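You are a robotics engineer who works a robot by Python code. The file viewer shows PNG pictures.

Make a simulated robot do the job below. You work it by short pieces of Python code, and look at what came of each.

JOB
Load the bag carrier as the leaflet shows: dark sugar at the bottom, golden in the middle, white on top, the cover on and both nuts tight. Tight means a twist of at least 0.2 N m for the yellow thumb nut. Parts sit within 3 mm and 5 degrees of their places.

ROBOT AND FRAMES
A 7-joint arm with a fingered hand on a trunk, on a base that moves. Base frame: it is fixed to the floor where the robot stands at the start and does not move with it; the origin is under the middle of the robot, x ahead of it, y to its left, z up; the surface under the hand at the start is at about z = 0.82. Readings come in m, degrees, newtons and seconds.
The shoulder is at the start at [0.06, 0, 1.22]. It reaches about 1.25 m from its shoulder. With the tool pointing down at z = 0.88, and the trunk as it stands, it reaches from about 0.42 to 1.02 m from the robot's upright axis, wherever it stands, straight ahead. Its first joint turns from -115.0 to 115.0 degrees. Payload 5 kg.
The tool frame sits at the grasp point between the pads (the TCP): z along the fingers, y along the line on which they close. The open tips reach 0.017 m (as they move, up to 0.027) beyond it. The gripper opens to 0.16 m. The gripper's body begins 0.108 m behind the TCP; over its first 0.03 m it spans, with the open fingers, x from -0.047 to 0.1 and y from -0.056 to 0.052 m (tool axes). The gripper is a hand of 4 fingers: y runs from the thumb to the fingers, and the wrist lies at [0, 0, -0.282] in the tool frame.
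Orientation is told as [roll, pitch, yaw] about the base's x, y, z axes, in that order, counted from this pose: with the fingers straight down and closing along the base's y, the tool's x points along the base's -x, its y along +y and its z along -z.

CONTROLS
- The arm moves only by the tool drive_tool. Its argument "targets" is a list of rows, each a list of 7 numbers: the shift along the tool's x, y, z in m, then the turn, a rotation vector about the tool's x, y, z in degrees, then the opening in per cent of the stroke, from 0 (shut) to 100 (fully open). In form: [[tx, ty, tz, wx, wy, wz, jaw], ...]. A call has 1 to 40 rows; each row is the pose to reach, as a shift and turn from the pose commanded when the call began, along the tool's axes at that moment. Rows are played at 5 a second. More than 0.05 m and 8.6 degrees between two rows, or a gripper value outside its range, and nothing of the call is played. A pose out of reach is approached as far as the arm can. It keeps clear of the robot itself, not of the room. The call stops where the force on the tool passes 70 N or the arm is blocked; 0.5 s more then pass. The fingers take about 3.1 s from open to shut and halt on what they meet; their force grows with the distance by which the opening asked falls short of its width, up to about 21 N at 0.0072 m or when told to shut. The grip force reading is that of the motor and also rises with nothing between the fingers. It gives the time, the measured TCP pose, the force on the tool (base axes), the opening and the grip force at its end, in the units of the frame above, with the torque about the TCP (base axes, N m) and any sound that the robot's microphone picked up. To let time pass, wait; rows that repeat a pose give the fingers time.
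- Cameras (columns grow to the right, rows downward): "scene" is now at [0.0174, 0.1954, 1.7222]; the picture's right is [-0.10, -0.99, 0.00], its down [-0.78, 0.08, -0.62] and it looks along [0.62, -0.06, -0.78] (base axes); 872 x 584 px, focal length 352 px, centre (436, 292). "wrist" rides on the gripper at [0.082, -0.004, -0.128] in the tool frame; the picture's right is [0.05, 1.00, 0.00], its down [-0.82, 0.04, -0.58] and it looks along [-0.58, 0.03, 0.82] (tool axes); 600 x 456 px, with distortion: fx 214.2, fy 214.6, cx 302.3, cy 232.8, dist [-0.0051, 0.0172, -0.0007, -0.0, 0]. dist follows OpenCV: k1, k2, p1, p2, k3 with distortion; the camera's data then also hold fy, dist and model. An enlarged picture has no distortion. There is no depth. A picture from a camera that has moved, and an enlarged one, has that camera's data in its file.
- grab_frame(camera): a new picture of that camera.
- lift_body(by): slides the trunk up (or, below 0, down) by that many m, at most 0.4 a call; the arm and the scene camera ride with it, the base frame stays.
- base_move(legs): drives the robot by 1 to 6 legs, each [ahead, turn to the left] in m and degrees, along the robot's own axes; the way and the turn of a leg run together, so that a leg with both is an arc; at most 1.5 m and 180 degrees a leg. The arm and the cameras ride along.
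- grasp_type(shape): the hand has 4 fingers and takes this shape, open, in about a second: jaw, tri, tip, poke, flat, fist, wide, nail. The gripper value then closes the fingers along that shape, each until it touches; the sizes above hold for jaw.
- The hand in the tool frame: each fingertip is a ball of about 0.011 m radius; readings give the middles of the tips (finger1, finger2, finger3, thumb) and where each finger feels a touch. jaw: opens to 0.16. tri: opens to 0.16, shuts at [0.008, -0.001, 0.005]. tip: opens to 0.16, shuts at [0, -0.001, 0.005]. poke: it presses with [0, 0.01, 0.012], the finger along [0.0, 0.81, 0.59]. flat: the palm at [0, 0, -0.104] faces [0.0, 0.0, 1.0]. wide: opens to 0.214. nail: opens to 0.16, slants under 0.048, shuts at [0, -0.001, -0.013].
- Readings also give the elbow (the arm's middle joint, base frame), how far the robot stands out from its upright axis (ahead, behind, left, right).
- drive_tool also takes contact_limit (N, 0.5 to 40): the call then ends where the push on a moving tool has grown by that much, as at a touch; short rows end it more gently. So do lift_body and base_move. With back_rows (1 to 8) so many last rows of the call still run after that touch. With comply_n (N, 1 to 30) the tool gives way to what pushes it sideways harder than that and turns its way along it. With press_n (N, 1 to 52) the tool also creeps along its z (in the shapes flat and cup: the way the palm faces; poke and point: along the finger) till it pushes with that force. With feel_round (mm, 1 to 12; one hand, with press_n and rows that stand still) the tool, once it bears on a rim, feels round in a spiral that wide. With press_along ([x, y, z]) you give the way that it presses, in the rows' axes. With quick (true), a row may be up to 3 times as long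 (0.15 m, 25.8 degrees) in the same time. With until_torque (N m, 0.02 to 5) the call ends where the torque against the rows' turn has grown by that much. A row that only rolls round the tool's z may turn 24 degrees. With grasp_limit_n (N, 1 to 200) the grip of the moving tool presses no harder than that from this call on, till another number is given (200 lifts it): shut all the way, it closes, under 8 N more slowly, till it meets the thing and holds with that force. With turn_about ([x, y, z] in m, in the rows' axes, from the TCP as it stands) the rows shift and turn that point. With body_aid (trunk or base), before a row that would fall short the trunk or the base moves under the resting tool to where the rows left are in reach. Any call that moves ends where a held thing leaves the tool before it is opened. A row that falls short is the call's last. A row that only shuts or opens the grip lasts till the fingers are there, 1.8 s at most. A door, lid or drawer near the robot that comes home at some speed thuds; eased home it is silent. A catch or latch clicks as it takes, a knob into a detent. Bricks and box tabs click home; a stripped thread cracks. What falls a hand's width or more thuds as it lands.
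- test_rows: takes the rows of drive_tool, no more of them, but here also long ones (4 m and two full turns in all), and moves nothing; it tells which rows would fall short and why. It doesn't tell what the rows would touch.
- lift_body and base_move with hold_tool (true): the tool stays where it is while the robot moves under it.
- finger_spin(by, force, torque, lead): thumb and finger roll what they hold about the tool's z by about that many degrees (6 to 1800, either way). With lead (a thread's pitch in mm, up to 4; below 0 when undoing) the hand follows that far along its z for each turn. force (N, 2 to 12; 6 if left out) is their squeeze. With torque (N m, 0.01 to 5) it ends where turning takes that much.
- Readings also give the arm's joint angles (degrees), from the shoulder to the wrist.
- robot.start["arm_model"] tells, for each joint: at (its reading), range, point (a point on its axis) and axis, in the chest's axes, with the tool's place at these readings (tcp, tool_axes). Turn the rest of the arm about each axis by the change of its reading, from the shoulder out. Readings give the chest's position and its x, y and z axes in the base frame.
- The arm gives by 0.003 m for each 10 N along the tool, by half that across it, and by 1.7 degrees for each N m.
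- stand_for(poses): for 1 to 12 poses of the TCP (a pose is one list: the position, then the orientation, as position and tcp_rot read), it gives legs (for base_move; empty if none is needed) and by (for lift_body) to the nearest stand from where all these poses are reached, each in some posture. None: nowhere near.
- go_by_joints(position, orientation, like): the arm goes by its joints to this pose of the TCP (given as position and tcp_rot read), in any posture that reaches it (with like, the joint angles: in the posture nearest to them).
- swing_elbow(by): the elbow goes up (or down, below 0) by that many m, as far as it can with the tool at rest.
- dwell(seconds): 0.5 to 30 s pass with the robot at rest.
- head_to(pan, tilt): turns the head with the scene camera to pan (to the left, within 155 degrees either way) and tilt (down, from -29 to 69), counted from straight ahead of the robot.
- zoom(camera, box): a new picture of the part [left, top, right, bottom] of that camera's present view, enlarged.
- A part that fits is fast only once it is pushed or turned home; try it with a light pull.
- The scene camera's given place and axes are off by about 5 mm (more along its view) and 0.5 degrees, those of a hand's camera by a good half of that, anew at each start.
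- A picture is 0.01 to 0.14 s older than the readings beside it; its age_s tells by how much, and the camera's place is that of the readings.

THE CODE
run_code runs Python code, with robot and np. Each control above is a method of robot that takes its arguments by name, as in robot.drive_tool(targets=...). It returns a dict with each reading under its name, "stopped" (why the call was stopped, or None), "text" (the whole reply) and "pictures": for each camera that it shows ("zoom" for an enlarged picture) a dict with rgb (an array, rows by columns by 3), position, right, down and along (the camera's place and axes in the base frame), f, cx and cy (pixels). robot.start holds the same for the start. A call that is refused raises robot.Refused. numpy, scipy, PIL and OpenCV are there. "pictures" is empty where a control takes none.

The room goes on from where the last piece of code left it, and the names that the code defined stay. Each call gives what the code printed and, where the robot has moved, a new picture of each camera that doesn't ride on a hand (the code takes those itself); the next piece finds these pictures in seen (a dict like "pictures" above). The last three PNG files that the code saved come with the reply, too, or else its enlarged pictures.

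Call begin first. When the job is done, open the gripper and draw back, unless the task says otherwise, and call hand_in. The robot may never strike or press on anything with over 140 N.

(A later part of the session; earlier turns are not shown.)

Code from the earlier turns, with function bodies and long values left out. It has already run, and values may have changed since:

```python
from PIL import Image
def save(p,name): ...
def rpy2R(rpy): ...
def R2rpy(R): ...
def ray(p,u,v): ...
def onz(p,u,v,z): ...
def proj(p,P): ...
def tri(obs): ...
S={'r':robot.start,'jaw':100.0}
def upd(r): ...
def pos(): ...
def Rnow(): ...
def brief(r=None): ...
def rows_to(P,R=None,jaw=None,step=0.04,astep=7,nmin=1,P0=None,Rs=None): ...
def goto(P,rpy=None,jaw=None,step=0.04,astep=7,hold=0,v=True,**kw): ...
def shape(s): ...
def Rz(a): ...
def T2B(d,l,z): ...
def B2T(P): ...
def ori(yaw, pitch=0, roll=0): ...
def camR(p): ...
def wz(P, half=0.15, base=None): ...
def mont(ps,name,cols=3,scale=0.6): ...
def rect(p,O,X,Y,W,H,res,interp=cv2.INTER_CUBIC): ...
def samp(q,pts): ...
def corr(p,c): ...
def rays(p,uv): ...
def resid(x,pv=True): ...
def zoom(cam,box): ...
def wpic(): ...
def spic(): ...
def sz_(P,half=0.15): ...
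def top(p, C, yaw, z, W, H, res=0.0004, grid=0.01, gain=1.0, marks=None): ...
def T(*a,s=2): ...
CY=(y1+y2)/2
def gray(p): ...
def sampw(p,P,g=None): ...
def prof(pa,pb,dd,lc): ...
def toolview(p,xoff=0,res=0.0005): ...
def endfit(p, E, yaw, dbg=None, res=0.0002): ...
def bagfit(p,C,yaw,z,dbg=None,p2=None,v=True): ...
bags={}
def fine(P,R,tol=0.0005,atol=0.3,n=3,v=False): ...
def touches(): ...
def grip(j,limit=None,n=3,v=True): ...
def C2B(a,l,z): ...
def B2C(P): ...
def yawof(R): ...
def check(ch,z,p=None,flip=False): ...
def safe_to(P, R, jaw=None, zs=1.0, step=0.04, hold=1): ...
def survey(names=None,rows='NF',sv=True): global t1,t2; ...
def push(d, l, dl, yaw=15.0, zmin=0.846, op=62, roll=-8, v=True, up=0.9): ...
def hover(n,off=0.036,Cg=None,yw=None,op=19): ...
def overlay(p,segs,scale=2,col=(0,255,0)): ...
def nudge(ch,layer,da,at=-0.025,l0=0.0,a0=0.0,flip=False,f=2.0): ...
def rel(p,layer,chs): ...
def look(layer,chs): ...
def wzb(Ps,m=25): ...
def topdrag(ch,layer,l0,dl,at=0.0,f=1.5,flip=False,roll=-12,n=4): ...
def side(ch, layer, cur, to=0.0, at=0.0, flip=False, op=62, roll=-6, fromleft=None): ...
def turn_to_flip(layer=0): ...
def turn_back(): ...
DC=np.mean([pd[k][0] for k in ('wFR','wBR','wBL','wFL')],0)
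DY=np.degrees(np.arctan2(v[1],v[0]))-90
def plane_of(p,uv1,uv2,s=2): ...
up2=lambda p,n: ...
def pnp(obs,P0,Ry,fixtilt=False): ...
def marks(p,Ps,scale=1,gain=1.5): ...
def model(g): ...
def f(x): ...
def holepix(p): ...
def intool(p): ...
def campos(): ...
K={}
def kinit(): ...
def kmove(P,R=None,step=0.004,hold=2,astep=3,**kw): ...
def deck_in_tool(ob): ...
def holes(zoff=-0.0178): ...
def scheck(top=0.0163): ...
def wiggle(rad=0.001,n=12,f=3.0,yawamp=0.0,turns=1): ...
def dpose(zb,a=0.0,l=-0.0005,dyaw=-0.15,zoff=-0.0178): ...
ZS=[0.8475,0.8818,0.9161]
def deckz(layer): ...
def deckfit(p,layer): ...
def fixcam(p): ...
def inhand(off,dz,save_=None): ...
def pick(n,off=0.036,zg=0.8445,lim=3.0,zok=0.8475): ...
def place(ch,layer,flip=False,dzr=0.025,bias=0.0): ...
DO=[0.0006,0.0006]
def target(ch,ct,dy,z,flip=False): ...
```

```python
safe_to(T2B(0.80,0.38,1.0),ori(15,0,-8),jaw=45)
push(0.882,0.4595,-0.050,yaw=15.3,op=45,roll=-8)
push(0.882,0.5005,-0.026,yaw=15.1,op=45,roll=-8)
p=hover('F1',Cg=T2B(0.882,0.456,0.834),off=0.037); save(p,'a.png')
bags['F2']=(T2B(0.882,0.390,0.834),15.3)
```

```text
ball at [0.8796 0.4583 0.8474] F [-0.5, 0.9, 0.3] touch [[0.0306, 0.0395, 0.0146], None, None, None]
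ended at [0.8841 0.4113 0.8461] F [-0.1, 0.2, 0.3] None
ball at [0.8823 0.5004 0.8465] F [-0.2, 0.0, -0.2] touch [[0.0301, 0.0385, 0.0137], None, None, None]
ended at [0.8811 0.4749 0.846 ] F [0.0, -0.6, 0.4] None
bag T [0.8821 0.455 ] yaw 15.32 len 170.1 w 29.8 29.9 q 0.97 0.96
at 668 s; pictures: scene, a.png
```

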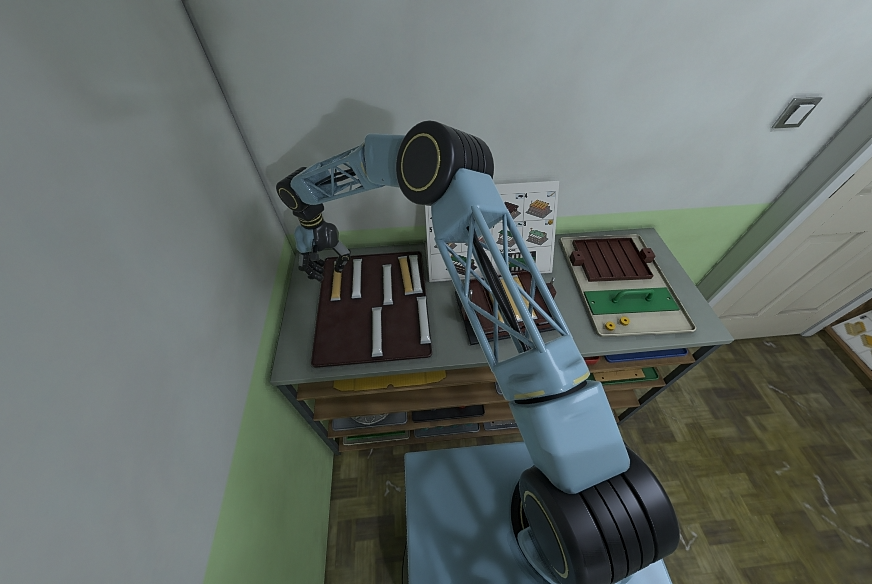

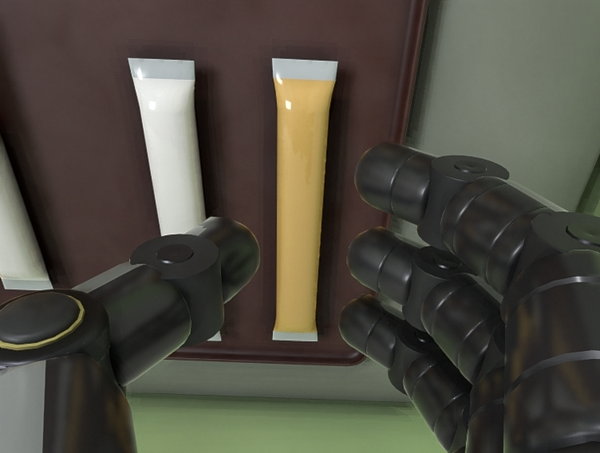

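```python
if pick('F1',off=0.039):
    if place(-2,1,dzr=0.025,bias=0.002): p,E=look(1,[-2,-1,0,1])
```

```text
down: z 0.8445 F [-0.04, -0.08, -0.03] touch None None
grip w 0.0225 6.2 [[0.03, 0.0124, 0.0078], [-0.0003, 0.0129, 0.0078], [-0.0292, 0.0117, 0.0075], [-0.0001, -0.0143, 0.0068]]
inhand centre(tool mm) [-36.9165  -1.2387  10.9082] dyaw -0.30  far end dz -1.0  w 29.7 29.7 q 0.96 0.88
before release: along 0.6 across 0.6 yaw -0.34 z 0.9072 None
deck: along -0.3 across 0.3 yaw -0.02 inner 179.1 x 209.0
  channel -2 vs deck: along 0.1 across 0.6 yaw -0.17
  channel -1 vs deck: along -0.5 across -0.5 yaw 0.60
  channel  0 vs deck: along 0.6 across 1.1 yaw 0.16
  channel  1 vs deck: along -1.6 across -0.6 yaw -0.58
at 695 s; pictures: scene, b.png, c.png
```

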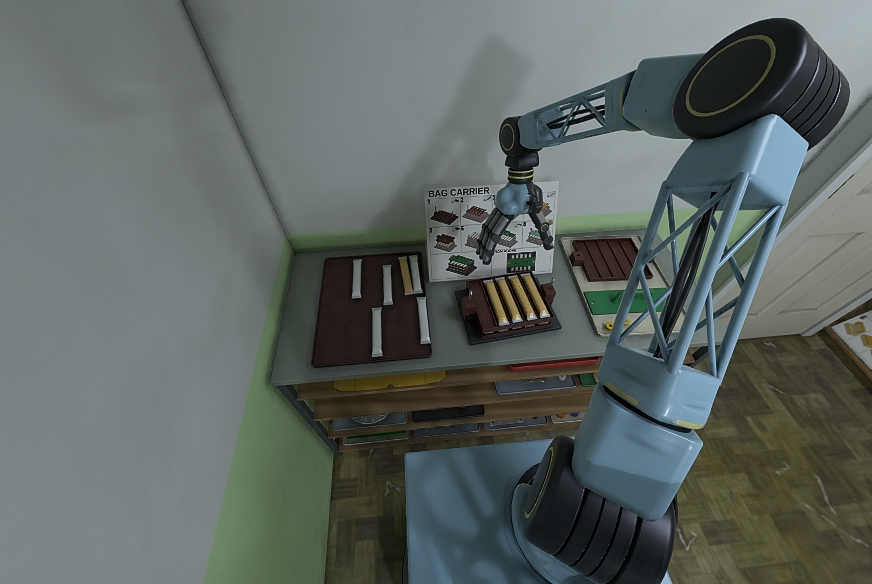

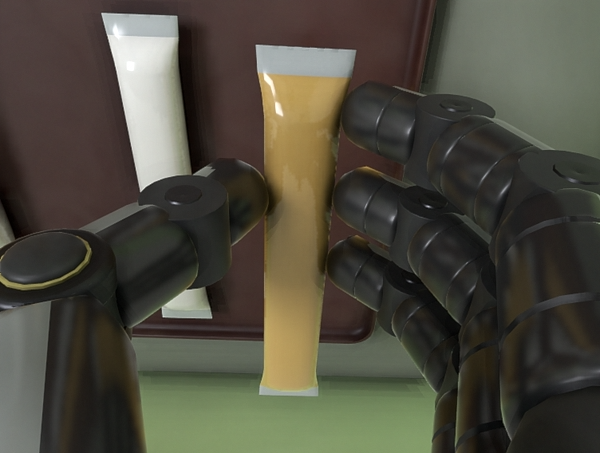

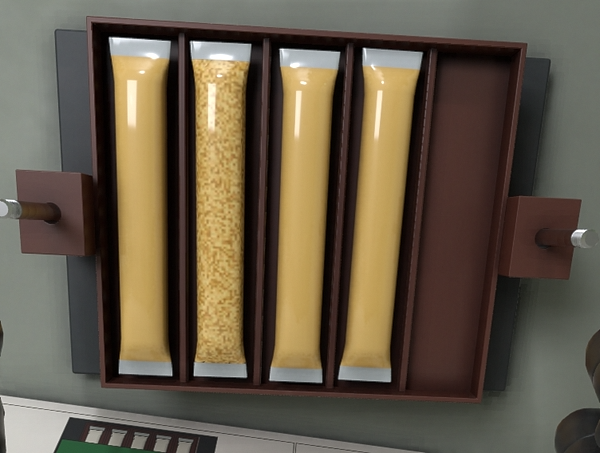

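```python
def tpush(d,l,dl,yaw=15.0,zmin=0.848,op=45,roll=8,up=0.91):
    R=ori(yaw,0,roll); tip=np.array([0,-op*0.0016/2-0.013,0.004])
    def tc(l_,z): return T2B(d,l_,z)-R@tip
    goto(tc(l+0.03,0.93),R,jaw=op,hold=2,v=False)
    while abs(S['r']['grip_width']-op*0.0016)>0.004: goto(pos(),hold=2,v=False)
    kinit(); r=kmove(tc(l,0.872),R,step=0.008,contact_limit=2.5)
    if r['stopped']: brief(r); return
    r=kmove(tc(l,zmin),R,step=0.0025,hold=0,contact_limit=2.0)
    b=K['P']+K['R']@tip; print('ball at',B2T(b),'F',r['wrist_force'],'touch',r.get('touch'))
    z=b[2]+(0.0004 if r['stopped'] else 0)
    r=kmove(tc(l+dl,z),R,step=0.004,hold=0,contact_limit=6.0)
    b=K['P']+K['R']@tip; print('ended at',B2T(b),'F',r['wrist_force'],r['stopped'])
    goto(tc(l+dl,up),R,step=0.015,v=False)
safe_to(T2B(0.80,0.33,1.0),ori(15,0,-8),jaw=45)
push(0.882,0.367,0.055,yaw=15.1,op=45,roll=-8)
push(0.850,0.267,0.080,yaw=15.5,op=45,roll=-8)
bags['F2']=(T2B(0.882,0.442,0.834),15.3); bags['F5']=(T2B(0.85,0.367,0.834),15.5)
tpush(0.888,0.212,0.055)
goto(T2B(0.85,0.27,0.96),ori(15),jaw=60,hold=3,v=False)
save(wz(T2B(0.87,0.28,0.834),0.2),'a.png')
```

```text
ball at [0.8825 0.3654 0.8434] F [-0.3, -0.2, 0.5] touch None
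ended at [0.8812 0.4219 0.8457] F [0.0, -0.5, 0.4] None
ball at [0.8498 0.2672 0.8464] F [-1.2, -0.2, -0.7] touch None
ended at [0.8486 0.348  0.8483] F [0.3, -0.1, 0.3] None
ball at [0.8878 0.2113 0.8526] F [-0.8, 0.0, 1.5] touch [None, None, None, [0.0011, -0.043, 0.0138]]
ended at [0.887  0.2682 0.8528] F [0.5, 1.5, -0.3] None
at 734 s; pictures: scene, a.png
```

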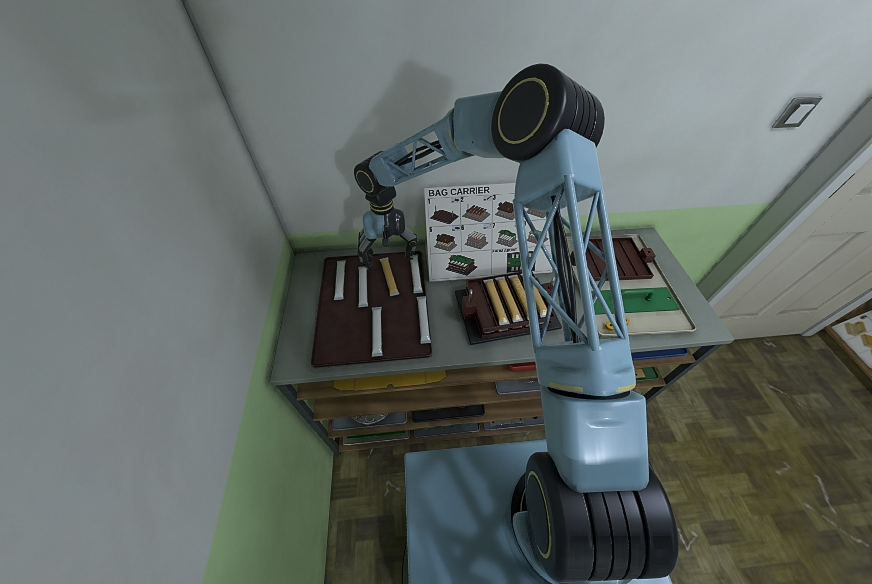

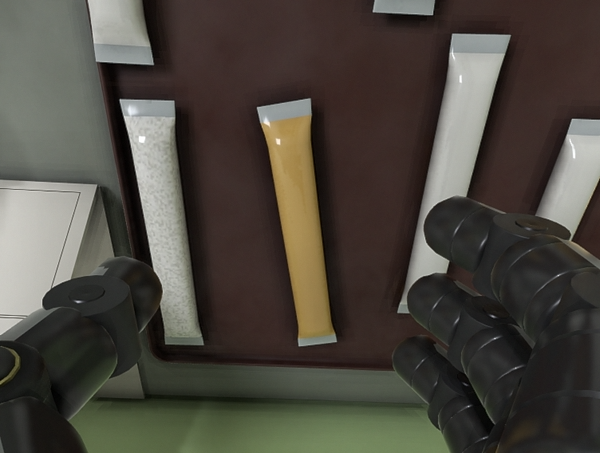

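```python
p=wz(T2B(0.87,0.28,0.834),0.2)
N=onz(p,284,103,0.834); F=onz(p,318,344,0.834); y=np.degrees(np.arctan2(*(F-N)[[1,0]])); print(B2T(N),B2T(F),y)
bags['F6']=bagfit(p,(N+F)/2,y,0.834)
hover('F6',off=0.039)
if pick('F6',off=0.039):
    if place(2,1,flip=True,dzr=0.025,bias=0.0026): p,E=look(1,[-2,-1,0,1,2])
```

```text
[0.8001 0.2657 0.834 ] [0.9654 0.3012 0.834 ] 26.50874397354105
bag T [0.8825 0.2829] yaw 26.47 len 169.4 w 29.8 29.9 q 0.97 0.96
bag T [0.8834 0.2831] yaw 26.53 len 169.2 w 29.6 29.9 q 0.97 0.96
down: z 0.8442 F [0.28, 0.38, 0.15] touch None None
grip w 0.0227 6.1 [[0.03, 0.0117, 0.0083], [0.001, 0.0121, 0.0073], [-0.0298, 0.0132, 0.0089], [-0.0001, -0.0144, 0.0062]]
inhand centre(tool mm) [-37.9139   0.0208  10.4538] dyaw 0.88  far end dz -0.5  w 29.7 29.7 q 0.96 0.87
before release: along 0.6 across 1.3 yaw -0.37 z 0.9068 None
deck: along 1.0 across 0.6 yaw -0.03 inner 179.0 x 209.0
  channel -2 vs deck: along 0.1 across 0.6 yaw -0.16
  channel -1 vs deck: along -0.5 across -0.6 yaw 0.60
  channel  0 vs deck: along 0.6 across 1.0 yaw 0.12
  channel  1 vs deck: along -1.6 across -0.7 yaw -0.57
  channel  2 vs deck: along 0.2 across 2.0 yaw 1.00
at 773 s; pictures: scene, b.png, c.png
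```

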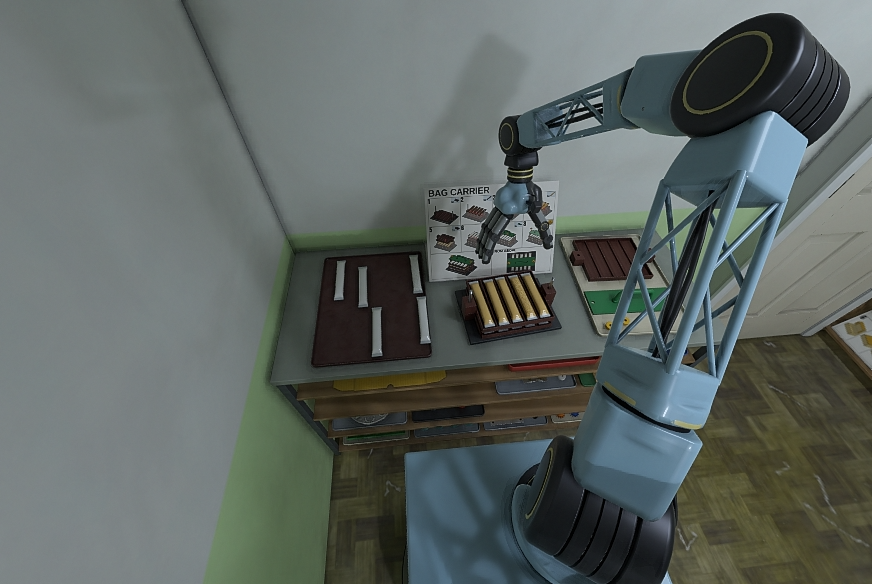

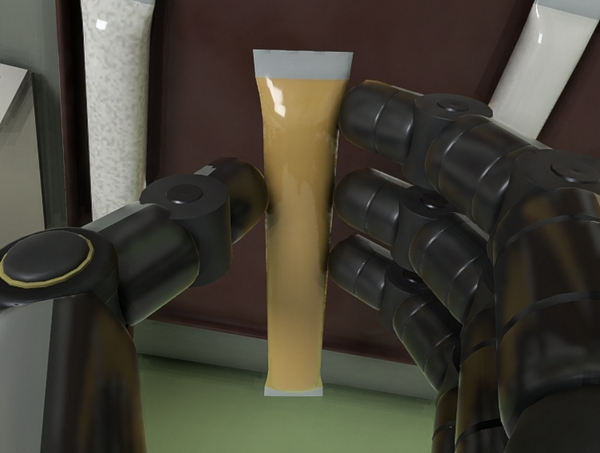

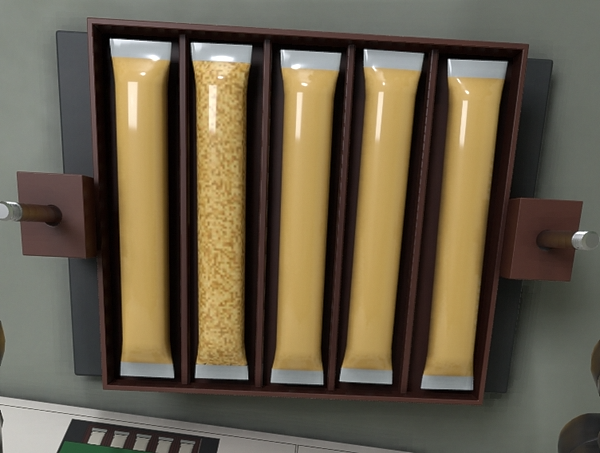

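```python
def sidepush(ch,layer,l_from,l_to,at,h,op=62,roll=-6,flip=False):
    zs=ZS[layer]; R=ori(CY-(180 if flip else 0),0,roll); tip=np.array([0,op*0.0016/2+0.011,0.006])
    tc=lambda a,l,z: C2B(a,ch*0.0418+l,z)-R@tip
    goto(tc(at,l_from,1.0+0.01*layer),R,jaw=op,hold=3,v=False)
    while abs(S['r']['grip_width']-op*0.0016)>0.003: goto(pos(),hold=2,v=False)
    kinit()
    for z in (zs+0.04,zs+0.028,zs+0.022,zs+h):
        r=kmove(tc(at,l_from,z),R,step=0.01 if z>zs+0.03 else 0.002,contact_limit=2.5)
        if r['stopped']: brief(r); break
    tipm=np.array(r['fingertips'][1]); print('ball',(B2C(K['P']+K['R']@tip)-[0,ch*0.0418,zs])*1000,tipm)
    if K['P'][2]<tc(at,l_from,zs+h+0.002)[2]:
        r=kmove(K['P']+Rz(CY)@np.array([0,l_to-l_from,0]),R,step=0.001,hold=3)
        print('ball',(B2C(K['P']+K['R']@tip)-[0,ch*0.0418,zs])*1000,r['mean force'],r.get('touch'))
    kmove(K['P']+[0,0,0.015],step=0.004,hold=0); goto([*pos()[:2],1.0+0.01*layer],step=0.025,v=False)
sidepush(2,1,0.023,0.0178,0.066,0.0165)
p,E=look(1,[-2,-1,0,1,2])
```

```text
t 783.6 pos [0.7611, 0.1685, 0.9105] rot [-6.2, 0.0, 21.4] F [-0.6, -1.0, 0.6] T [0.0, 0.01, 0.02] w 0.1001 ff 0.1 stop stopped in row 5: the force on the tool changed by as much as was asked; the commanded pose now lies on the row's line, as far along as the tool got
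    {'mean force': [-0.38, -0.16, 1.38], 'touch': [None, [-0.0015, 0.063, 0.0194], None, None], "joints allow a turn about the tool's z of": [320.0, -130.0], 'stopped in row 5': "the force on the tool changed by as much as was asked; the commanded pose now lies on the row's line, as far along as the tool got"}
ball [64.4552 22.9063 16.6502] [0.0003 0.0596 0.0072]
ball [65.2219 17.5288 16.7195] [-0.1, -0.13, 0.75] [None, None, [-0.0268, 0.0639, 0.0191], None]
deck: along 1.1 across 1.1 yaw -0.06 inner 179.6 x 209.6
  channel -2 vs deck: along 0.1 across 0.3 yaw -0.15
  channel -1 vs deck: along -0.4 across -0.7 yaw 0.62
  channel  0 vs deck: along 0.6 across 1.0 yaw 0.17
  channel  1 vs deck: along -1.7 across -0.6 yaw -0.58
  channel  2 vs deck: along 0.1 across 1.2 yaw 0.16
at 790 s; pictures: scene, c.png
```

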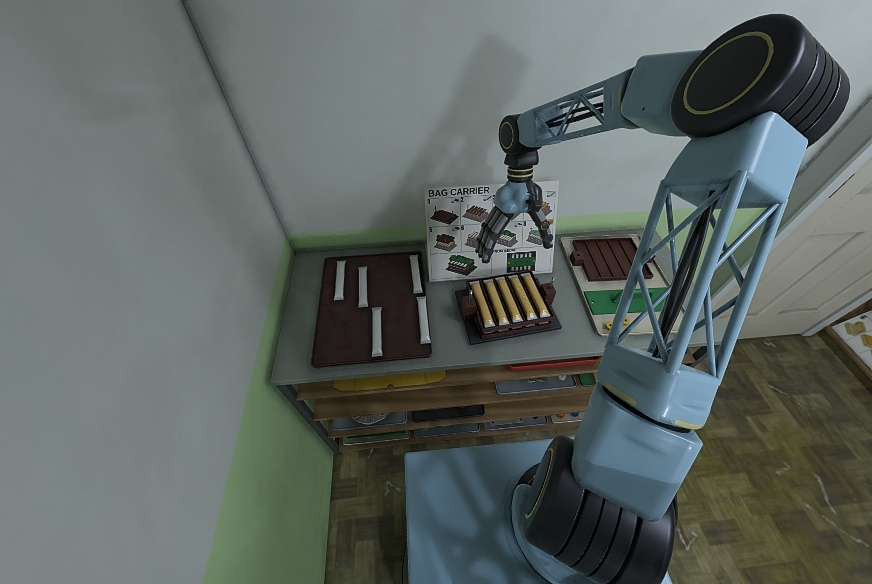

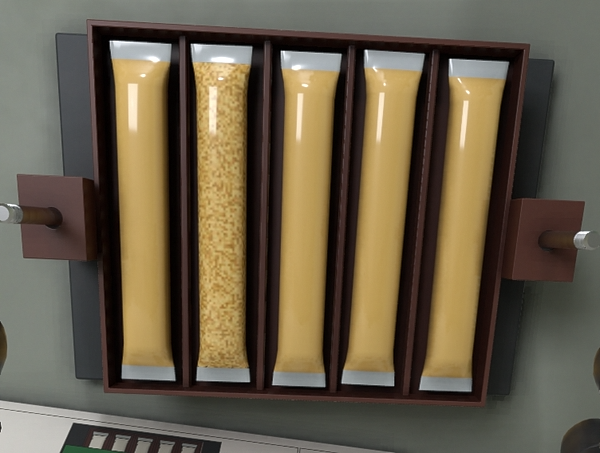

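```python
safe_to(T2B(0.70,-0.30,1.08),ori(14.4,0),jaw=100)
dv2=[]
for d,l,z,yw,pt in [(0.80,-0.40,1.06,14.4,0),(0.80,-0.56,1.06,14.4,0),(0.86,-0.48,1.06,14.4,12)]:
    safe_to(T2B(d,l,z),ori(yw,pt),jaw=100,hold=3); kinit()
    dv2.append(fixcam(wz(T2B(0.88,-0.49,0.84),0.23)))
up2(dv2[0],'a.png'); up2(dv2[1],'b.png')
Image.fromarray(top(dv2[2],DC,DY,0.8415,0.36,0.34,gain=1.2)).save('c.png')
```

```text
at 796 s; pictures: scene, a.png, b.png, c.png
```

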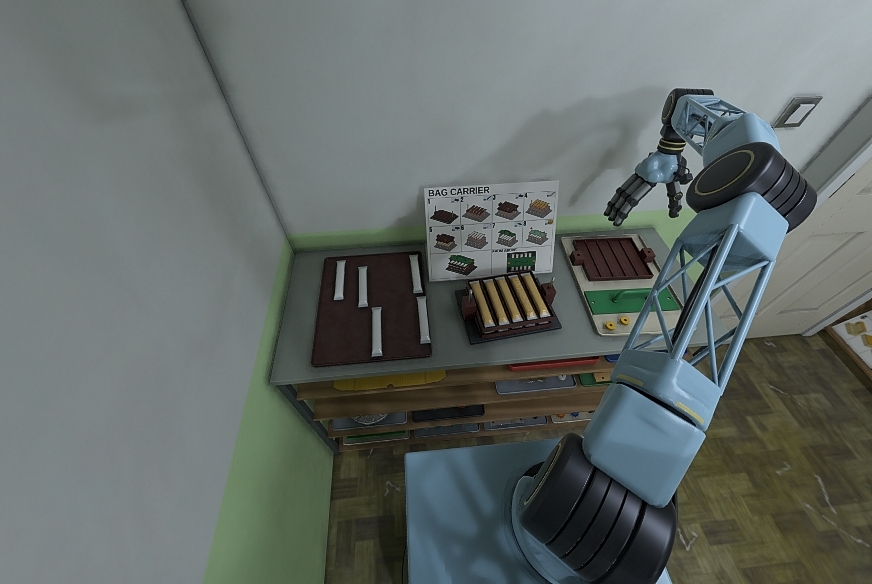

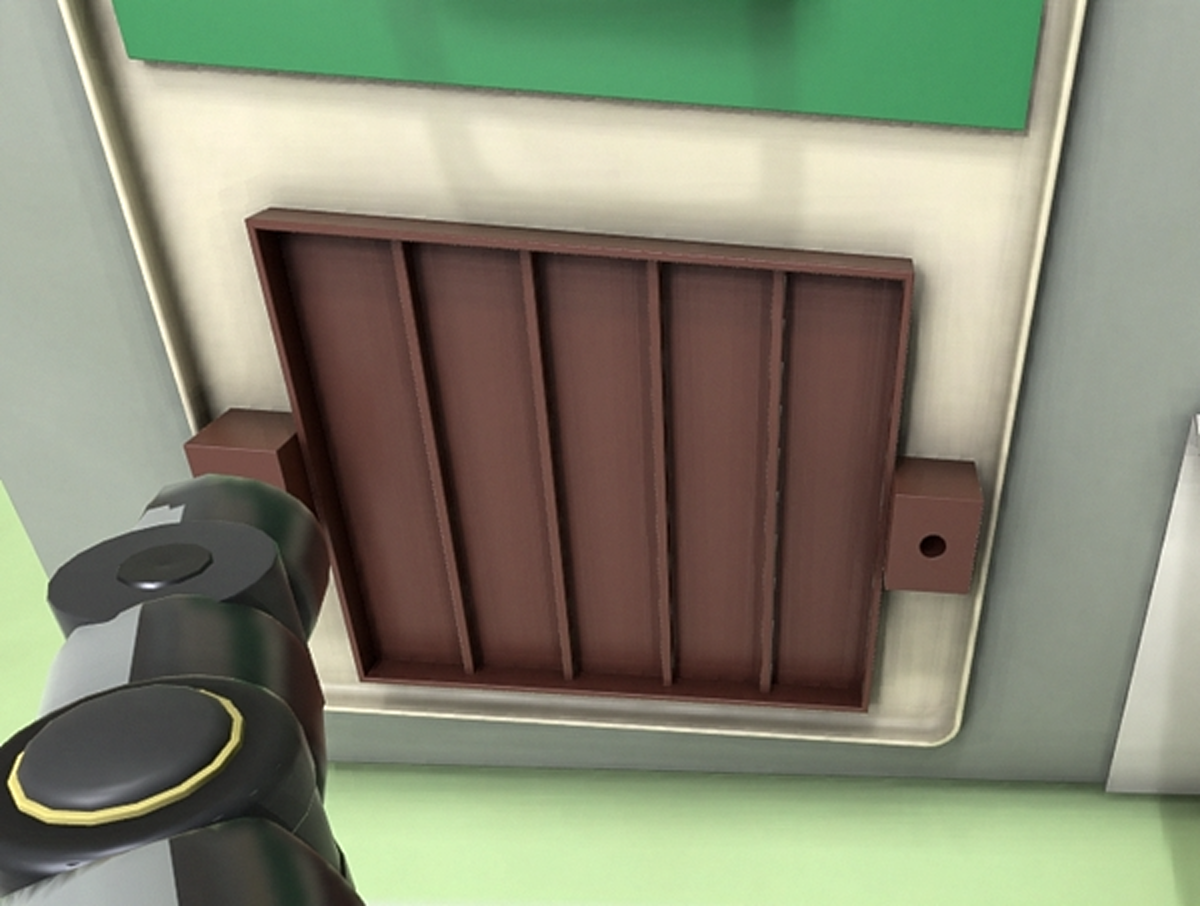

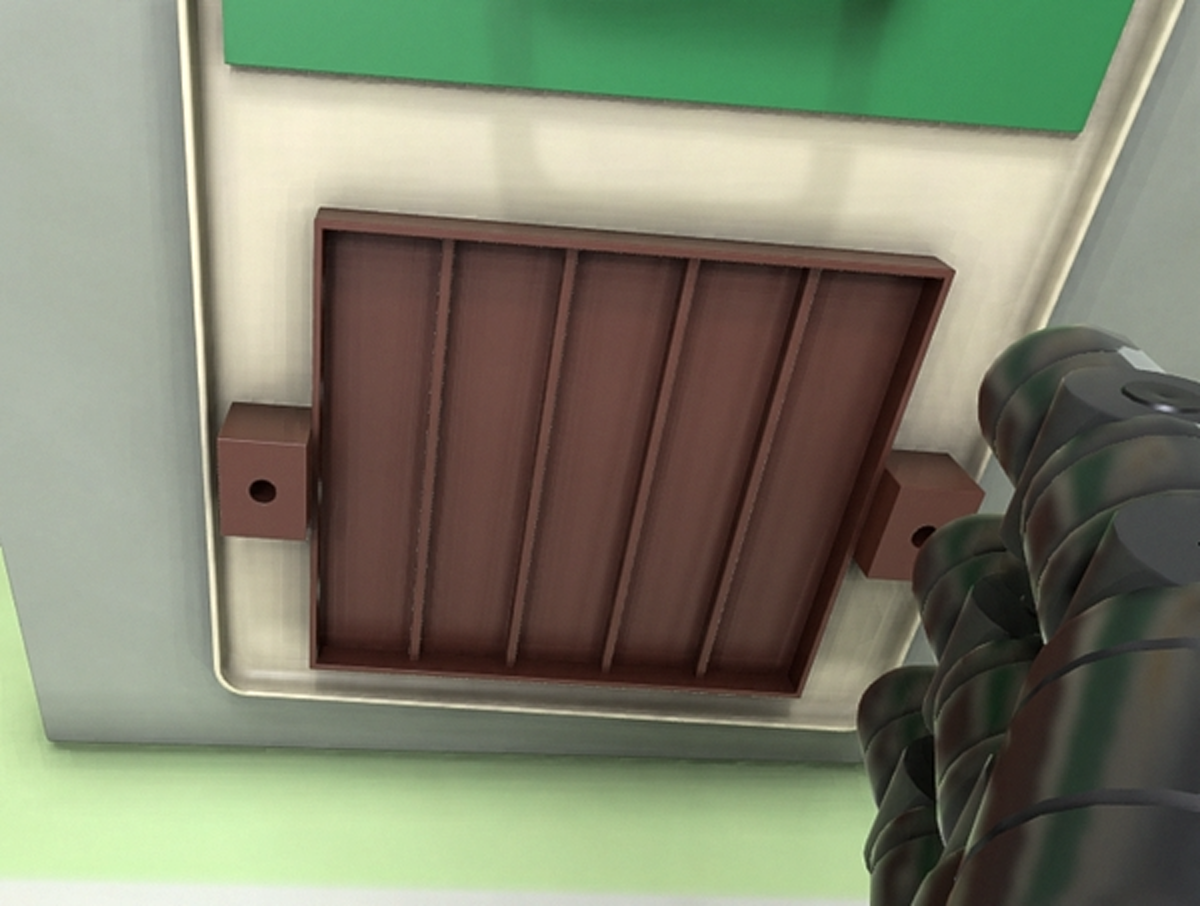

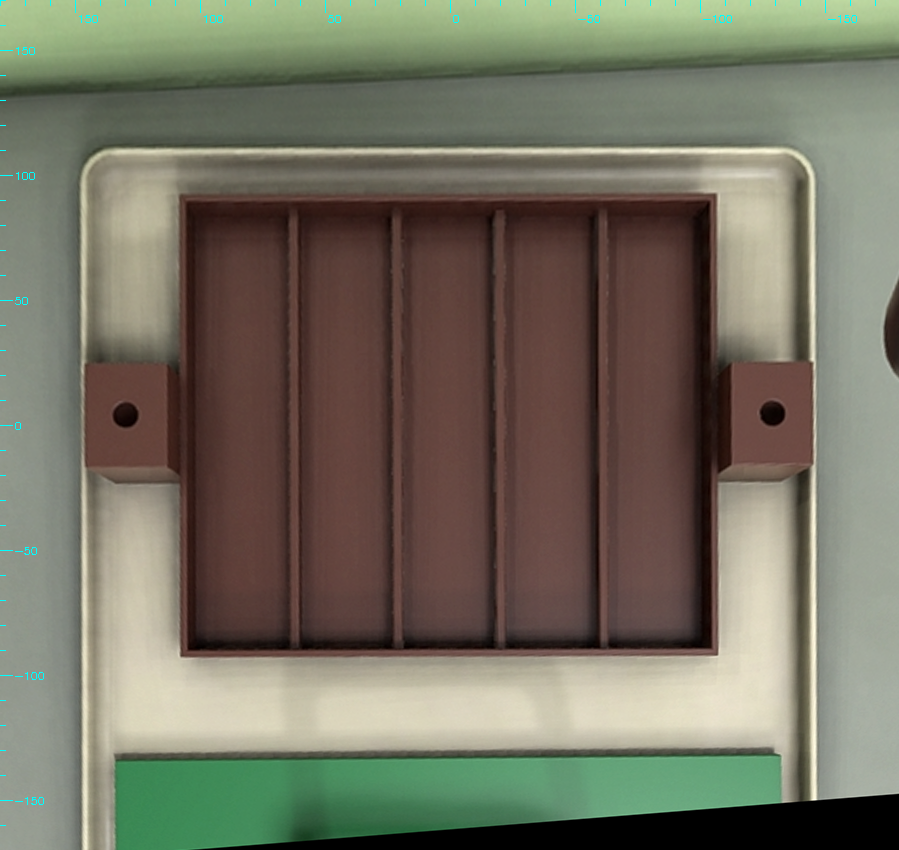

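```python
def D2B(a,l,z): return np.array([DC[0],DC[1],0])+Rz(DY)@np.array([a,l,z],float)
goto(T2B(0.80,-0.48,1.04),ori(14.4,0),v=False)
goto(T2B(0.84,-0.48,1.0),ori(DY-90),jaw=70,hold=4,v=False)
R=ori(DY-90,0,4); tip=np.array([0,-0.069,0.004]); print(S['r']['fingertips'])
tc=lambda a,z: D2B(a,0,z)-R@tip
kinit(); kmove(tc(-0.069,0.88),R,step=0.015); r=kmove(tc(-0.069,0.8445),R,step=0.003,contact_limit=2.5); brief(r)
if not r['stopped']:
    r=kmove(tc(-0.087,0.8445),R,step=0.002,hold=3,contact_limit=5); brief(r)
    kmove(tc(-0.083,0.8445),R,step=0.002,hold=0)
kmove(tc(-0.083,0.88),R,step=0.008,hold=0)
goto([DC[0],DC[1],1.0],ori(DY-90),v=False); shape('wide'); goto(D2B(-0.01,0.03,1.02),ori(DY-90),jaw=93,hold=4,v=False); kinit()
p=fixcam(wz(D2B(-0.01,0,0.84),0.24)); Image.fromarray(top(p,DC,DY,0.8415,0.36,0.34,gain=1.2)).save('c.png')
```

```text
[[0.03, 0.0657, 0.006], [0.0, 0.0671, 0.0061], [-0.0296, 0.0665, 0.0064], [0.0001, -0.0691, 0.0037]]
t 806.3 pos [0.9919, -0.2518, 0.8517] rot [4.3, 0.2, -77.6] F [0.8, -0.5, -0.5] T [0.01, -0.02, 0.02] w 0.1118 ff 0.1 stop None
    {'mean force': [0.3, -0.59, -0.17], "joints allow a turn about the tool's z of": [220.0, -160.0]}
t 809.1 pos [0.9711, -0.2554, 0.8535] rot [3.8, 0.2, -77.1] F [0.1, -0.6, 0.9] T [-0.02, 0.03, 0.01] w 0.1117 ff 0.1 stop None
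    {'mean force': [0.66, 0.06, 0.26], 'touch': [None, None, None, [0.0001, -0.0814, 0.0068]], "joints allow a turn about the tool's z of": [230.0, -170.0]}
at 815 s; pictures: scene, c.png
```

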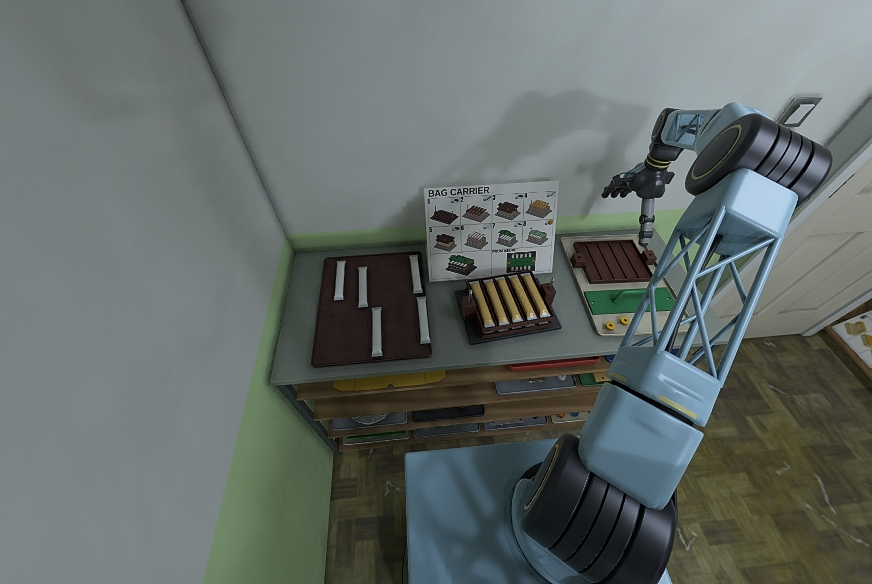

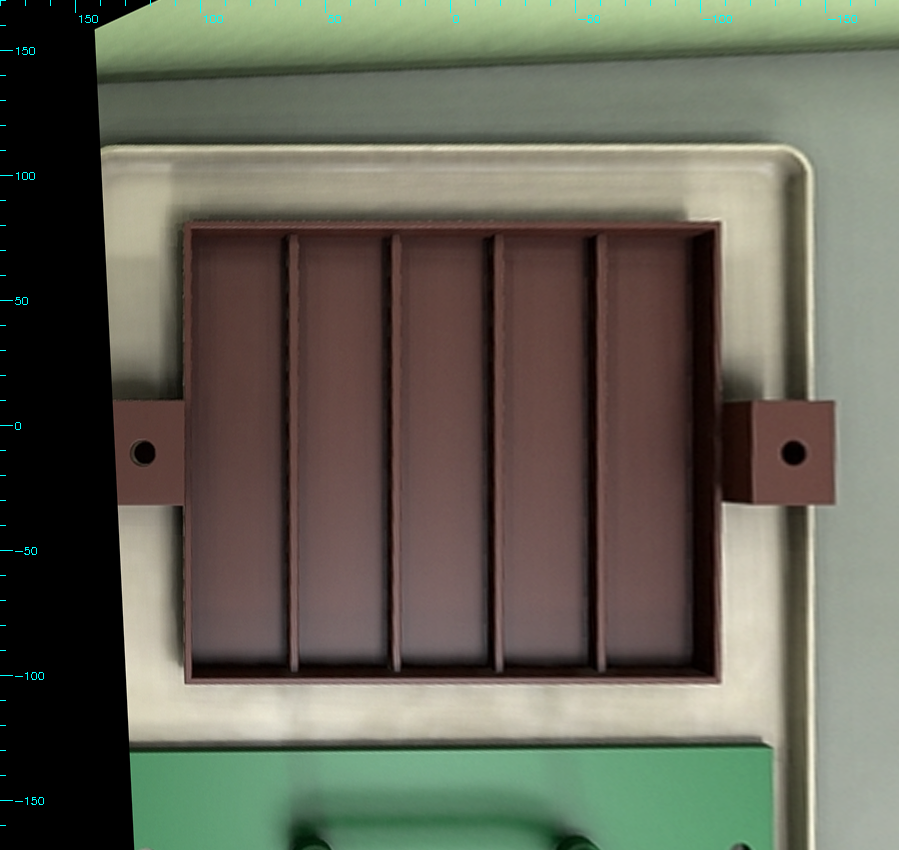

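```python
G=D2B(-0.011,-0.001,0); Rg=ori(DY-90)
goto([G[0],G[1],0.95],Rg,jaw=89.7,hold=4,v=False); print(S['r']['grip_width'],S['r']['fingertips']); kinit()
kmove([G[0],G[1],0.88],Rg,step=0.015); kmove([G[0],G[1],0.862],Rg,step=0.005)
r=kmove([G[0],G[1],0.836],Rg,step=0.003,contact_limit=3); brief(r); print(K['P'])
if K['P'][2]<0.838:
    grip(84,8,n=3); r=grip(70,18,n=3)
    kmove(K['P']+[0,0,0.012],step=0.003,hold=3); r=upd(robot.dwell(seconds=1.0)); brief(r)
save(wpic(),'a.png')
```

```text
0.1917 [[0.0296, 0.1058, -0.004], [-0.0003, 0.1075, -0.0039], [-0.0297, 0.1062, -0.0041], [0.0001, -0.1082, -0.0065]]
t 821.5 pos [0.9818, -0.2554, 0.8353] rot [0.4, -0.1, -77.5] F [-0.5, 0.0, -0.3] T [0.0, 0.0, 0.02] w 0.1917 ff 0.1 stop None
    {'mean force': [0.56, 0.05, -0.71], "joints allow a turn about the tool's z of": [220.0, -160.0]}
[ 0.9814 -0.255   0.8358]
t 822.9 pos [0.9818, -0.2559, 0.837] rot [0.5, 0.0, -77.4] F [-0.6, -0.4, 2.1] T [0.05, 0.03, 0.0] w 0.1838 ff 8.5 stop None
    {'mean force': [0.14, -0.09, 0.73], 'touch': [[0.03, 0.0915, -0.0046], [0.0001, 0.0916, -0.0048], [-0.0302, 0.0925, -0.0047], [-0.0004, -0.0943, -0.0056]], "joints allow a turn about the tool's z of": [220.0, -160.0]}
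    tips [[0.0297, 0.102, -0.0005], [0.0001, 0.1018, -0.0015], [-0.0298, 0.1022, -0.0013], [-0.0001, -0.105, -0.0044]]
t 823.7 pos [0.9815, -0.2559, 0.8372] rot [0.5, 0.0, -77.4] F [-0.8, 0.2, 3.0] T [0.06, -0.04, 0.0] w 0.184 ff 18.1 stop None
    {'mean force': [-0.52, -0.17, 3.03], 'touch': [[0.0304, 0.0924, -0.0041], [-0.0001, 0.0924, -0.0037], [-0.0301, 0.0912, -0.0039], [0.0003, -0.0935, -0.0066]], "joints allow a turn about the tool's z of": [220.0, -160.0]}
    tips [[0.0297, 0.102, -0.0005], [0.0004, 0.1022, -0.0001], [-0.03, 0.1017, 0.0005], [-0.0001, -0.104, -0.0032]]
t 826.2 pos [0.9811, -0.2549, 0.8475] rot [0.3, 0.0, -77.5] F [0.6, -0.3, -1.1] T [-0.02, -0.01, 0.0] w 0.1845 ff 17.8 stop None
    {'mean force': [-0.16, -0.04, -2.5], 'touch': [[0.0298, 0.0914, -0.0051], [0.0001, 0.0927, -0.0045], [-0.0299, 0.0921, -0.0033], [-0.0003, -0.0946, -0.0051]]}
at 826 s; pictures: scene, a.png
```

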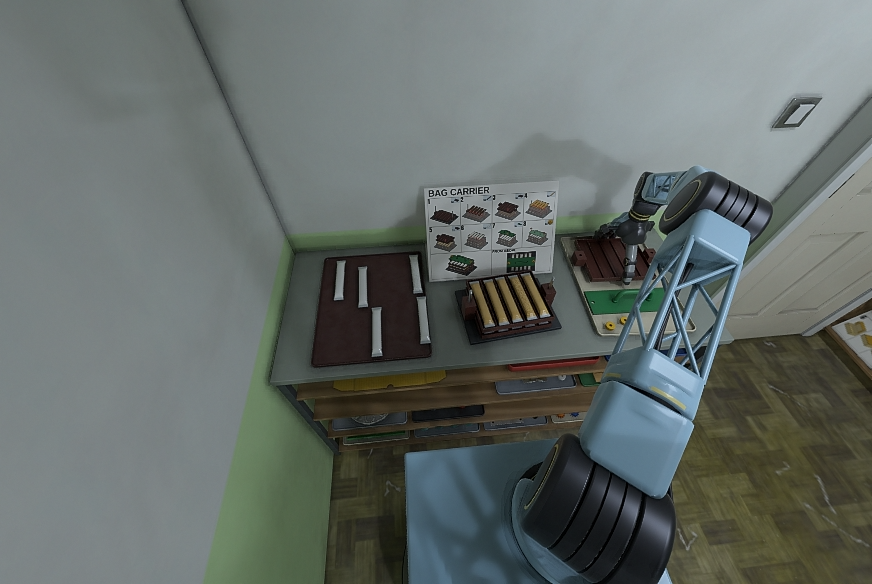

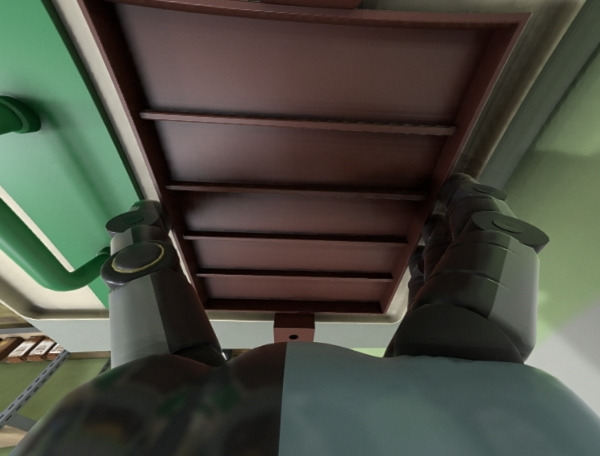

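```python
goto(pos()+[0,0,0.03],step=0.006,v=False); goto([*pos()[:2],1.0],step=0.015,v=False)
goto(T2B(0.74,-0.42,1.005),step=0.02,v=False)
goto(C2B(0,0,1.005),ori(CY-90),step=0.02,hold=3)
za=zoom('wrist',[50,0,350,228]); zb=zoom('wrist',[270,0,570,228]); zc=zoom('wrist',[180,190,420,372])
up2(za,'a.png');up2(zb,'b.png');up2(zc,'c.png')
```

```text
t 836.3 pos [0.7143, 0.1009, 1.0065] rot [-0.4, 0.0, -68.9] F [-0.3, 0.2, -2.4] T [-0.03, 0.0, -0.03] w 0.1873 ff 17.8 stop None
    {'mean force': [-0.11, 0.72, -2.6], 'touch': [[0.03, 0.0926, -0.0041], [-0.0001, 0.0921, -0.0028], [-0.03, 0.0925, -0.0032], [-0.0001, -0.0952, -0.0061]], "joints allow a turn about the tool's z of": [240.0, -210.0]}
at 836 s; pictures: scene, a.png, b.png, c.png
```

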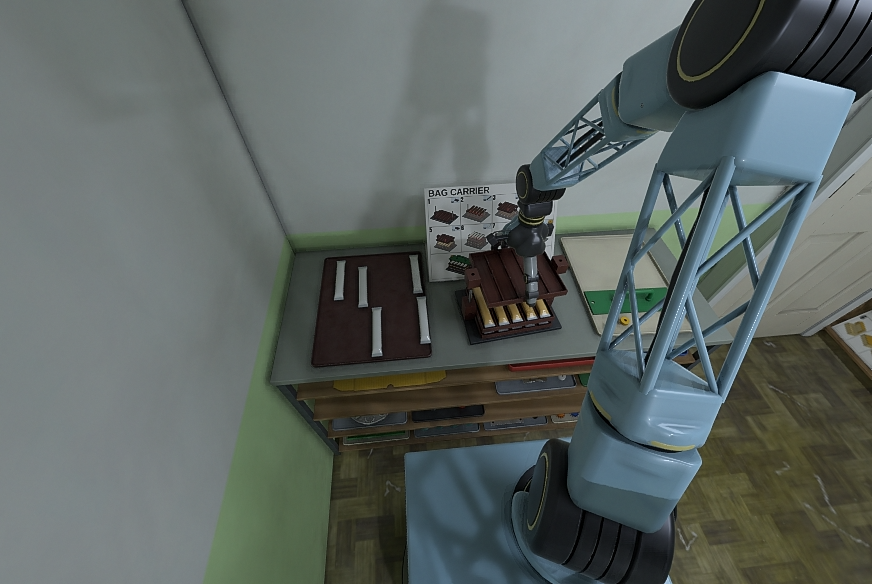

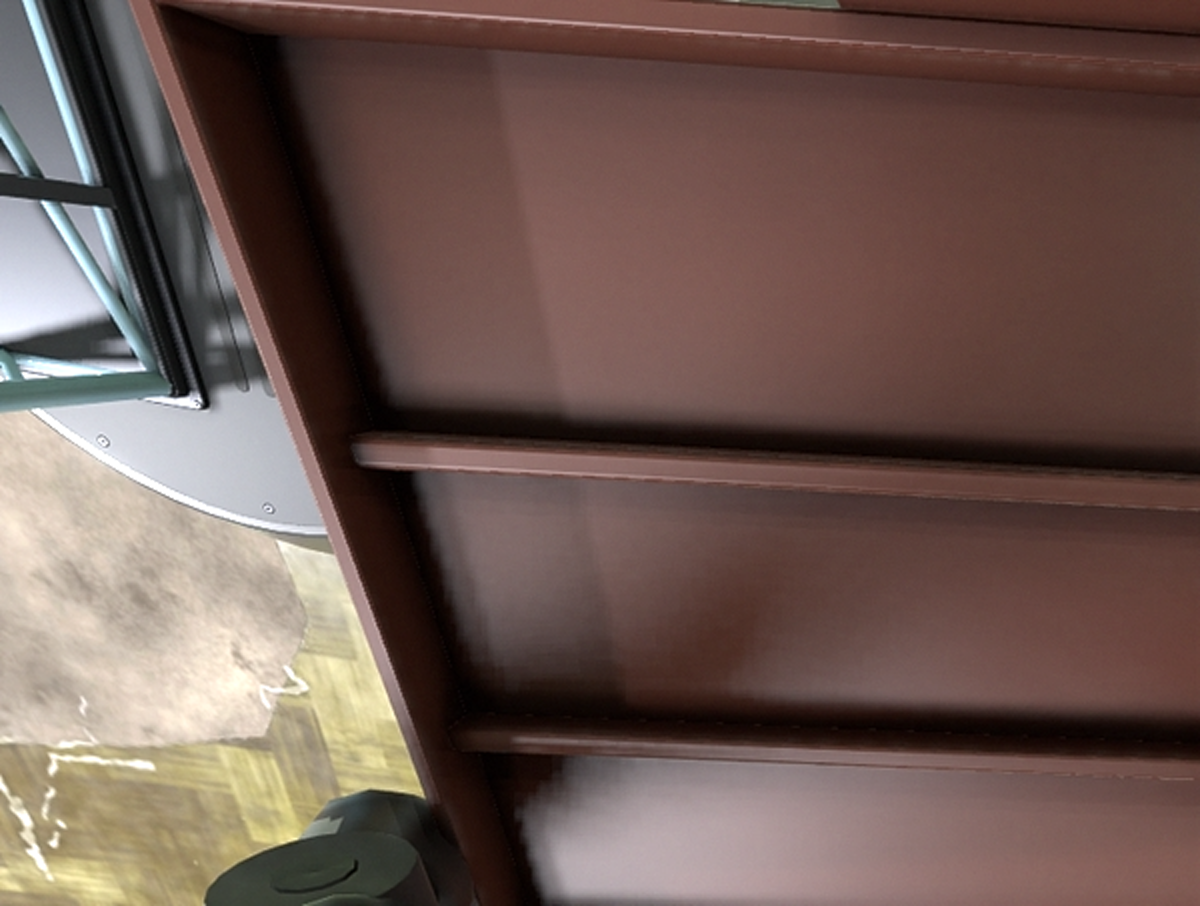

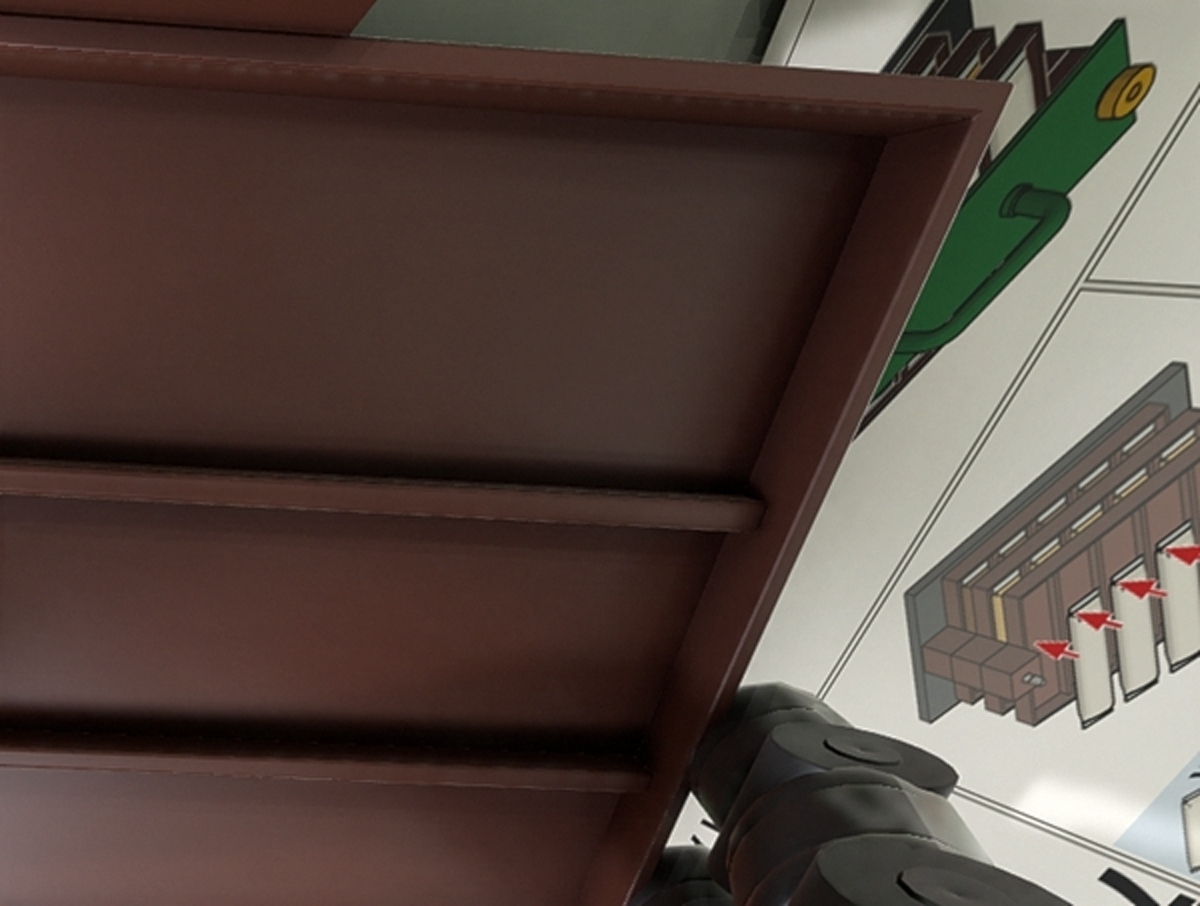

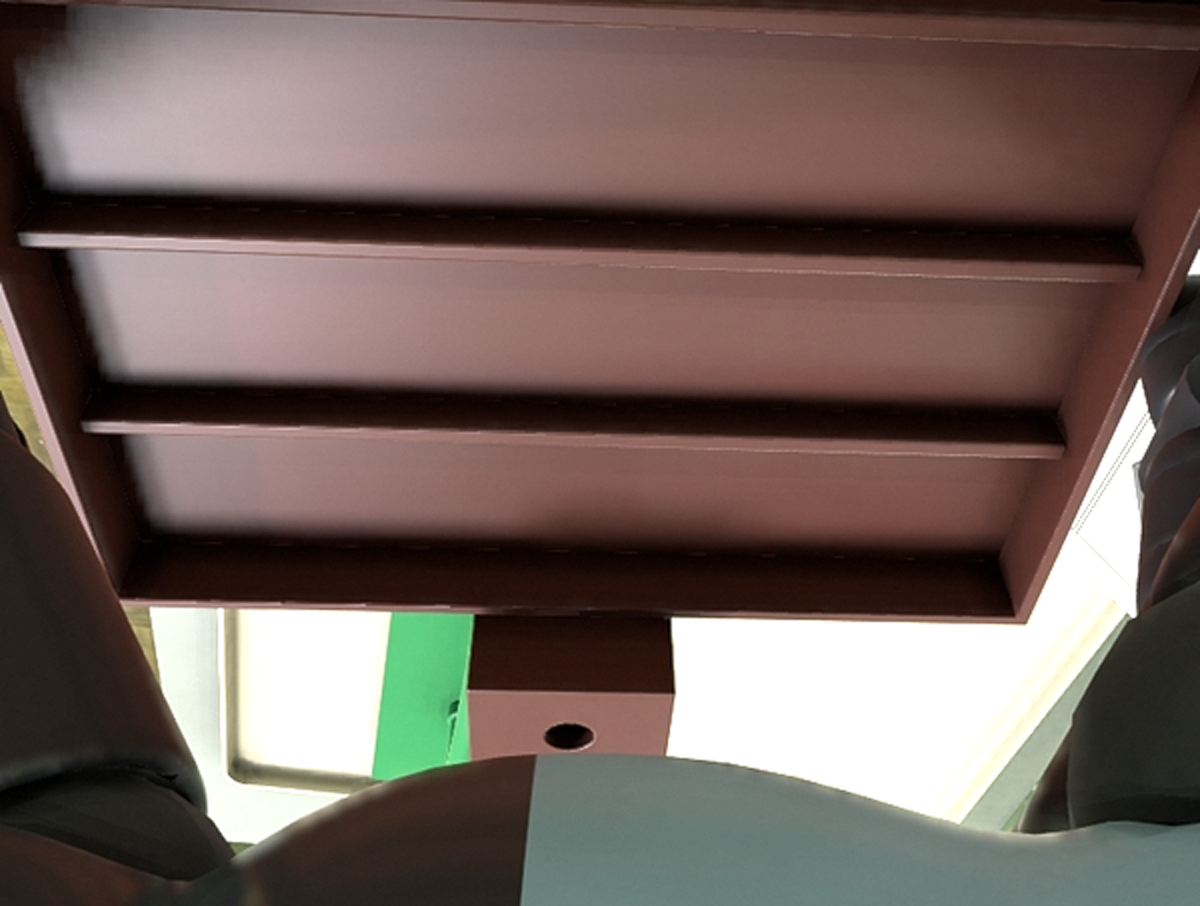

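```python
ob2=[(za,0,None),(za,0,(840,10)),(zb,0,(979,113)),(zb,0,(1012,84)),(zb,0,(350,36)),(zc,0,(1027,623)),(zc,0,(1014,616)),(zc,0,(468,690)),(zc,0,(675,694)),
(za,0,(360,464)),(zb,0,(759,529)),(zc,0,(20,245)),(zc,0,(1140,280)),(zc,0,(84,432)),(zc,0,(1063,458))]
DT=deck_in_tool(ob2)
A0,L0=-0.0004,-0.0011
kinit(); print(holes())
kmove(*dpose(0.975,A0,L0),step=0.008)
for z in (0.968,0.962,0.957): kmove(*dpose(z,A0,L0))
print(holes(),S['r']['tcp_rot']); scheck()
r=kmove(*dpose(0.930,A0,L0),step=0.002,hold=0,contact_limit=2.5); print(r['stopped']); print(holes())
r=upd(robot.dwell(seconds=1.0)); print(r['mean force'],r['wrist_torque'])
```

```text
rms 0.57 [ 0.3287 -0.4853 -4.2788] [ 0.3228  0.1864 -0.062 ]
[[  -3.9063  124.1215  992.4374]
 [  -3.1571 -122.2802  991.8837]]
[[  -0.7841  121.8543  957.3121]
 [  -0.4521 -124.5642  957.2058]] [0.0, -0.2, -68.9]
None
[[  -0.8932  121.6774  930.9399]
 [  -0.4807 -124.7079  928.7707]]
[0.11, -0.1, -2.31] [0.0, -0.02, 0.0]
at 844 s; pictures: scene, a.png, b.png
```

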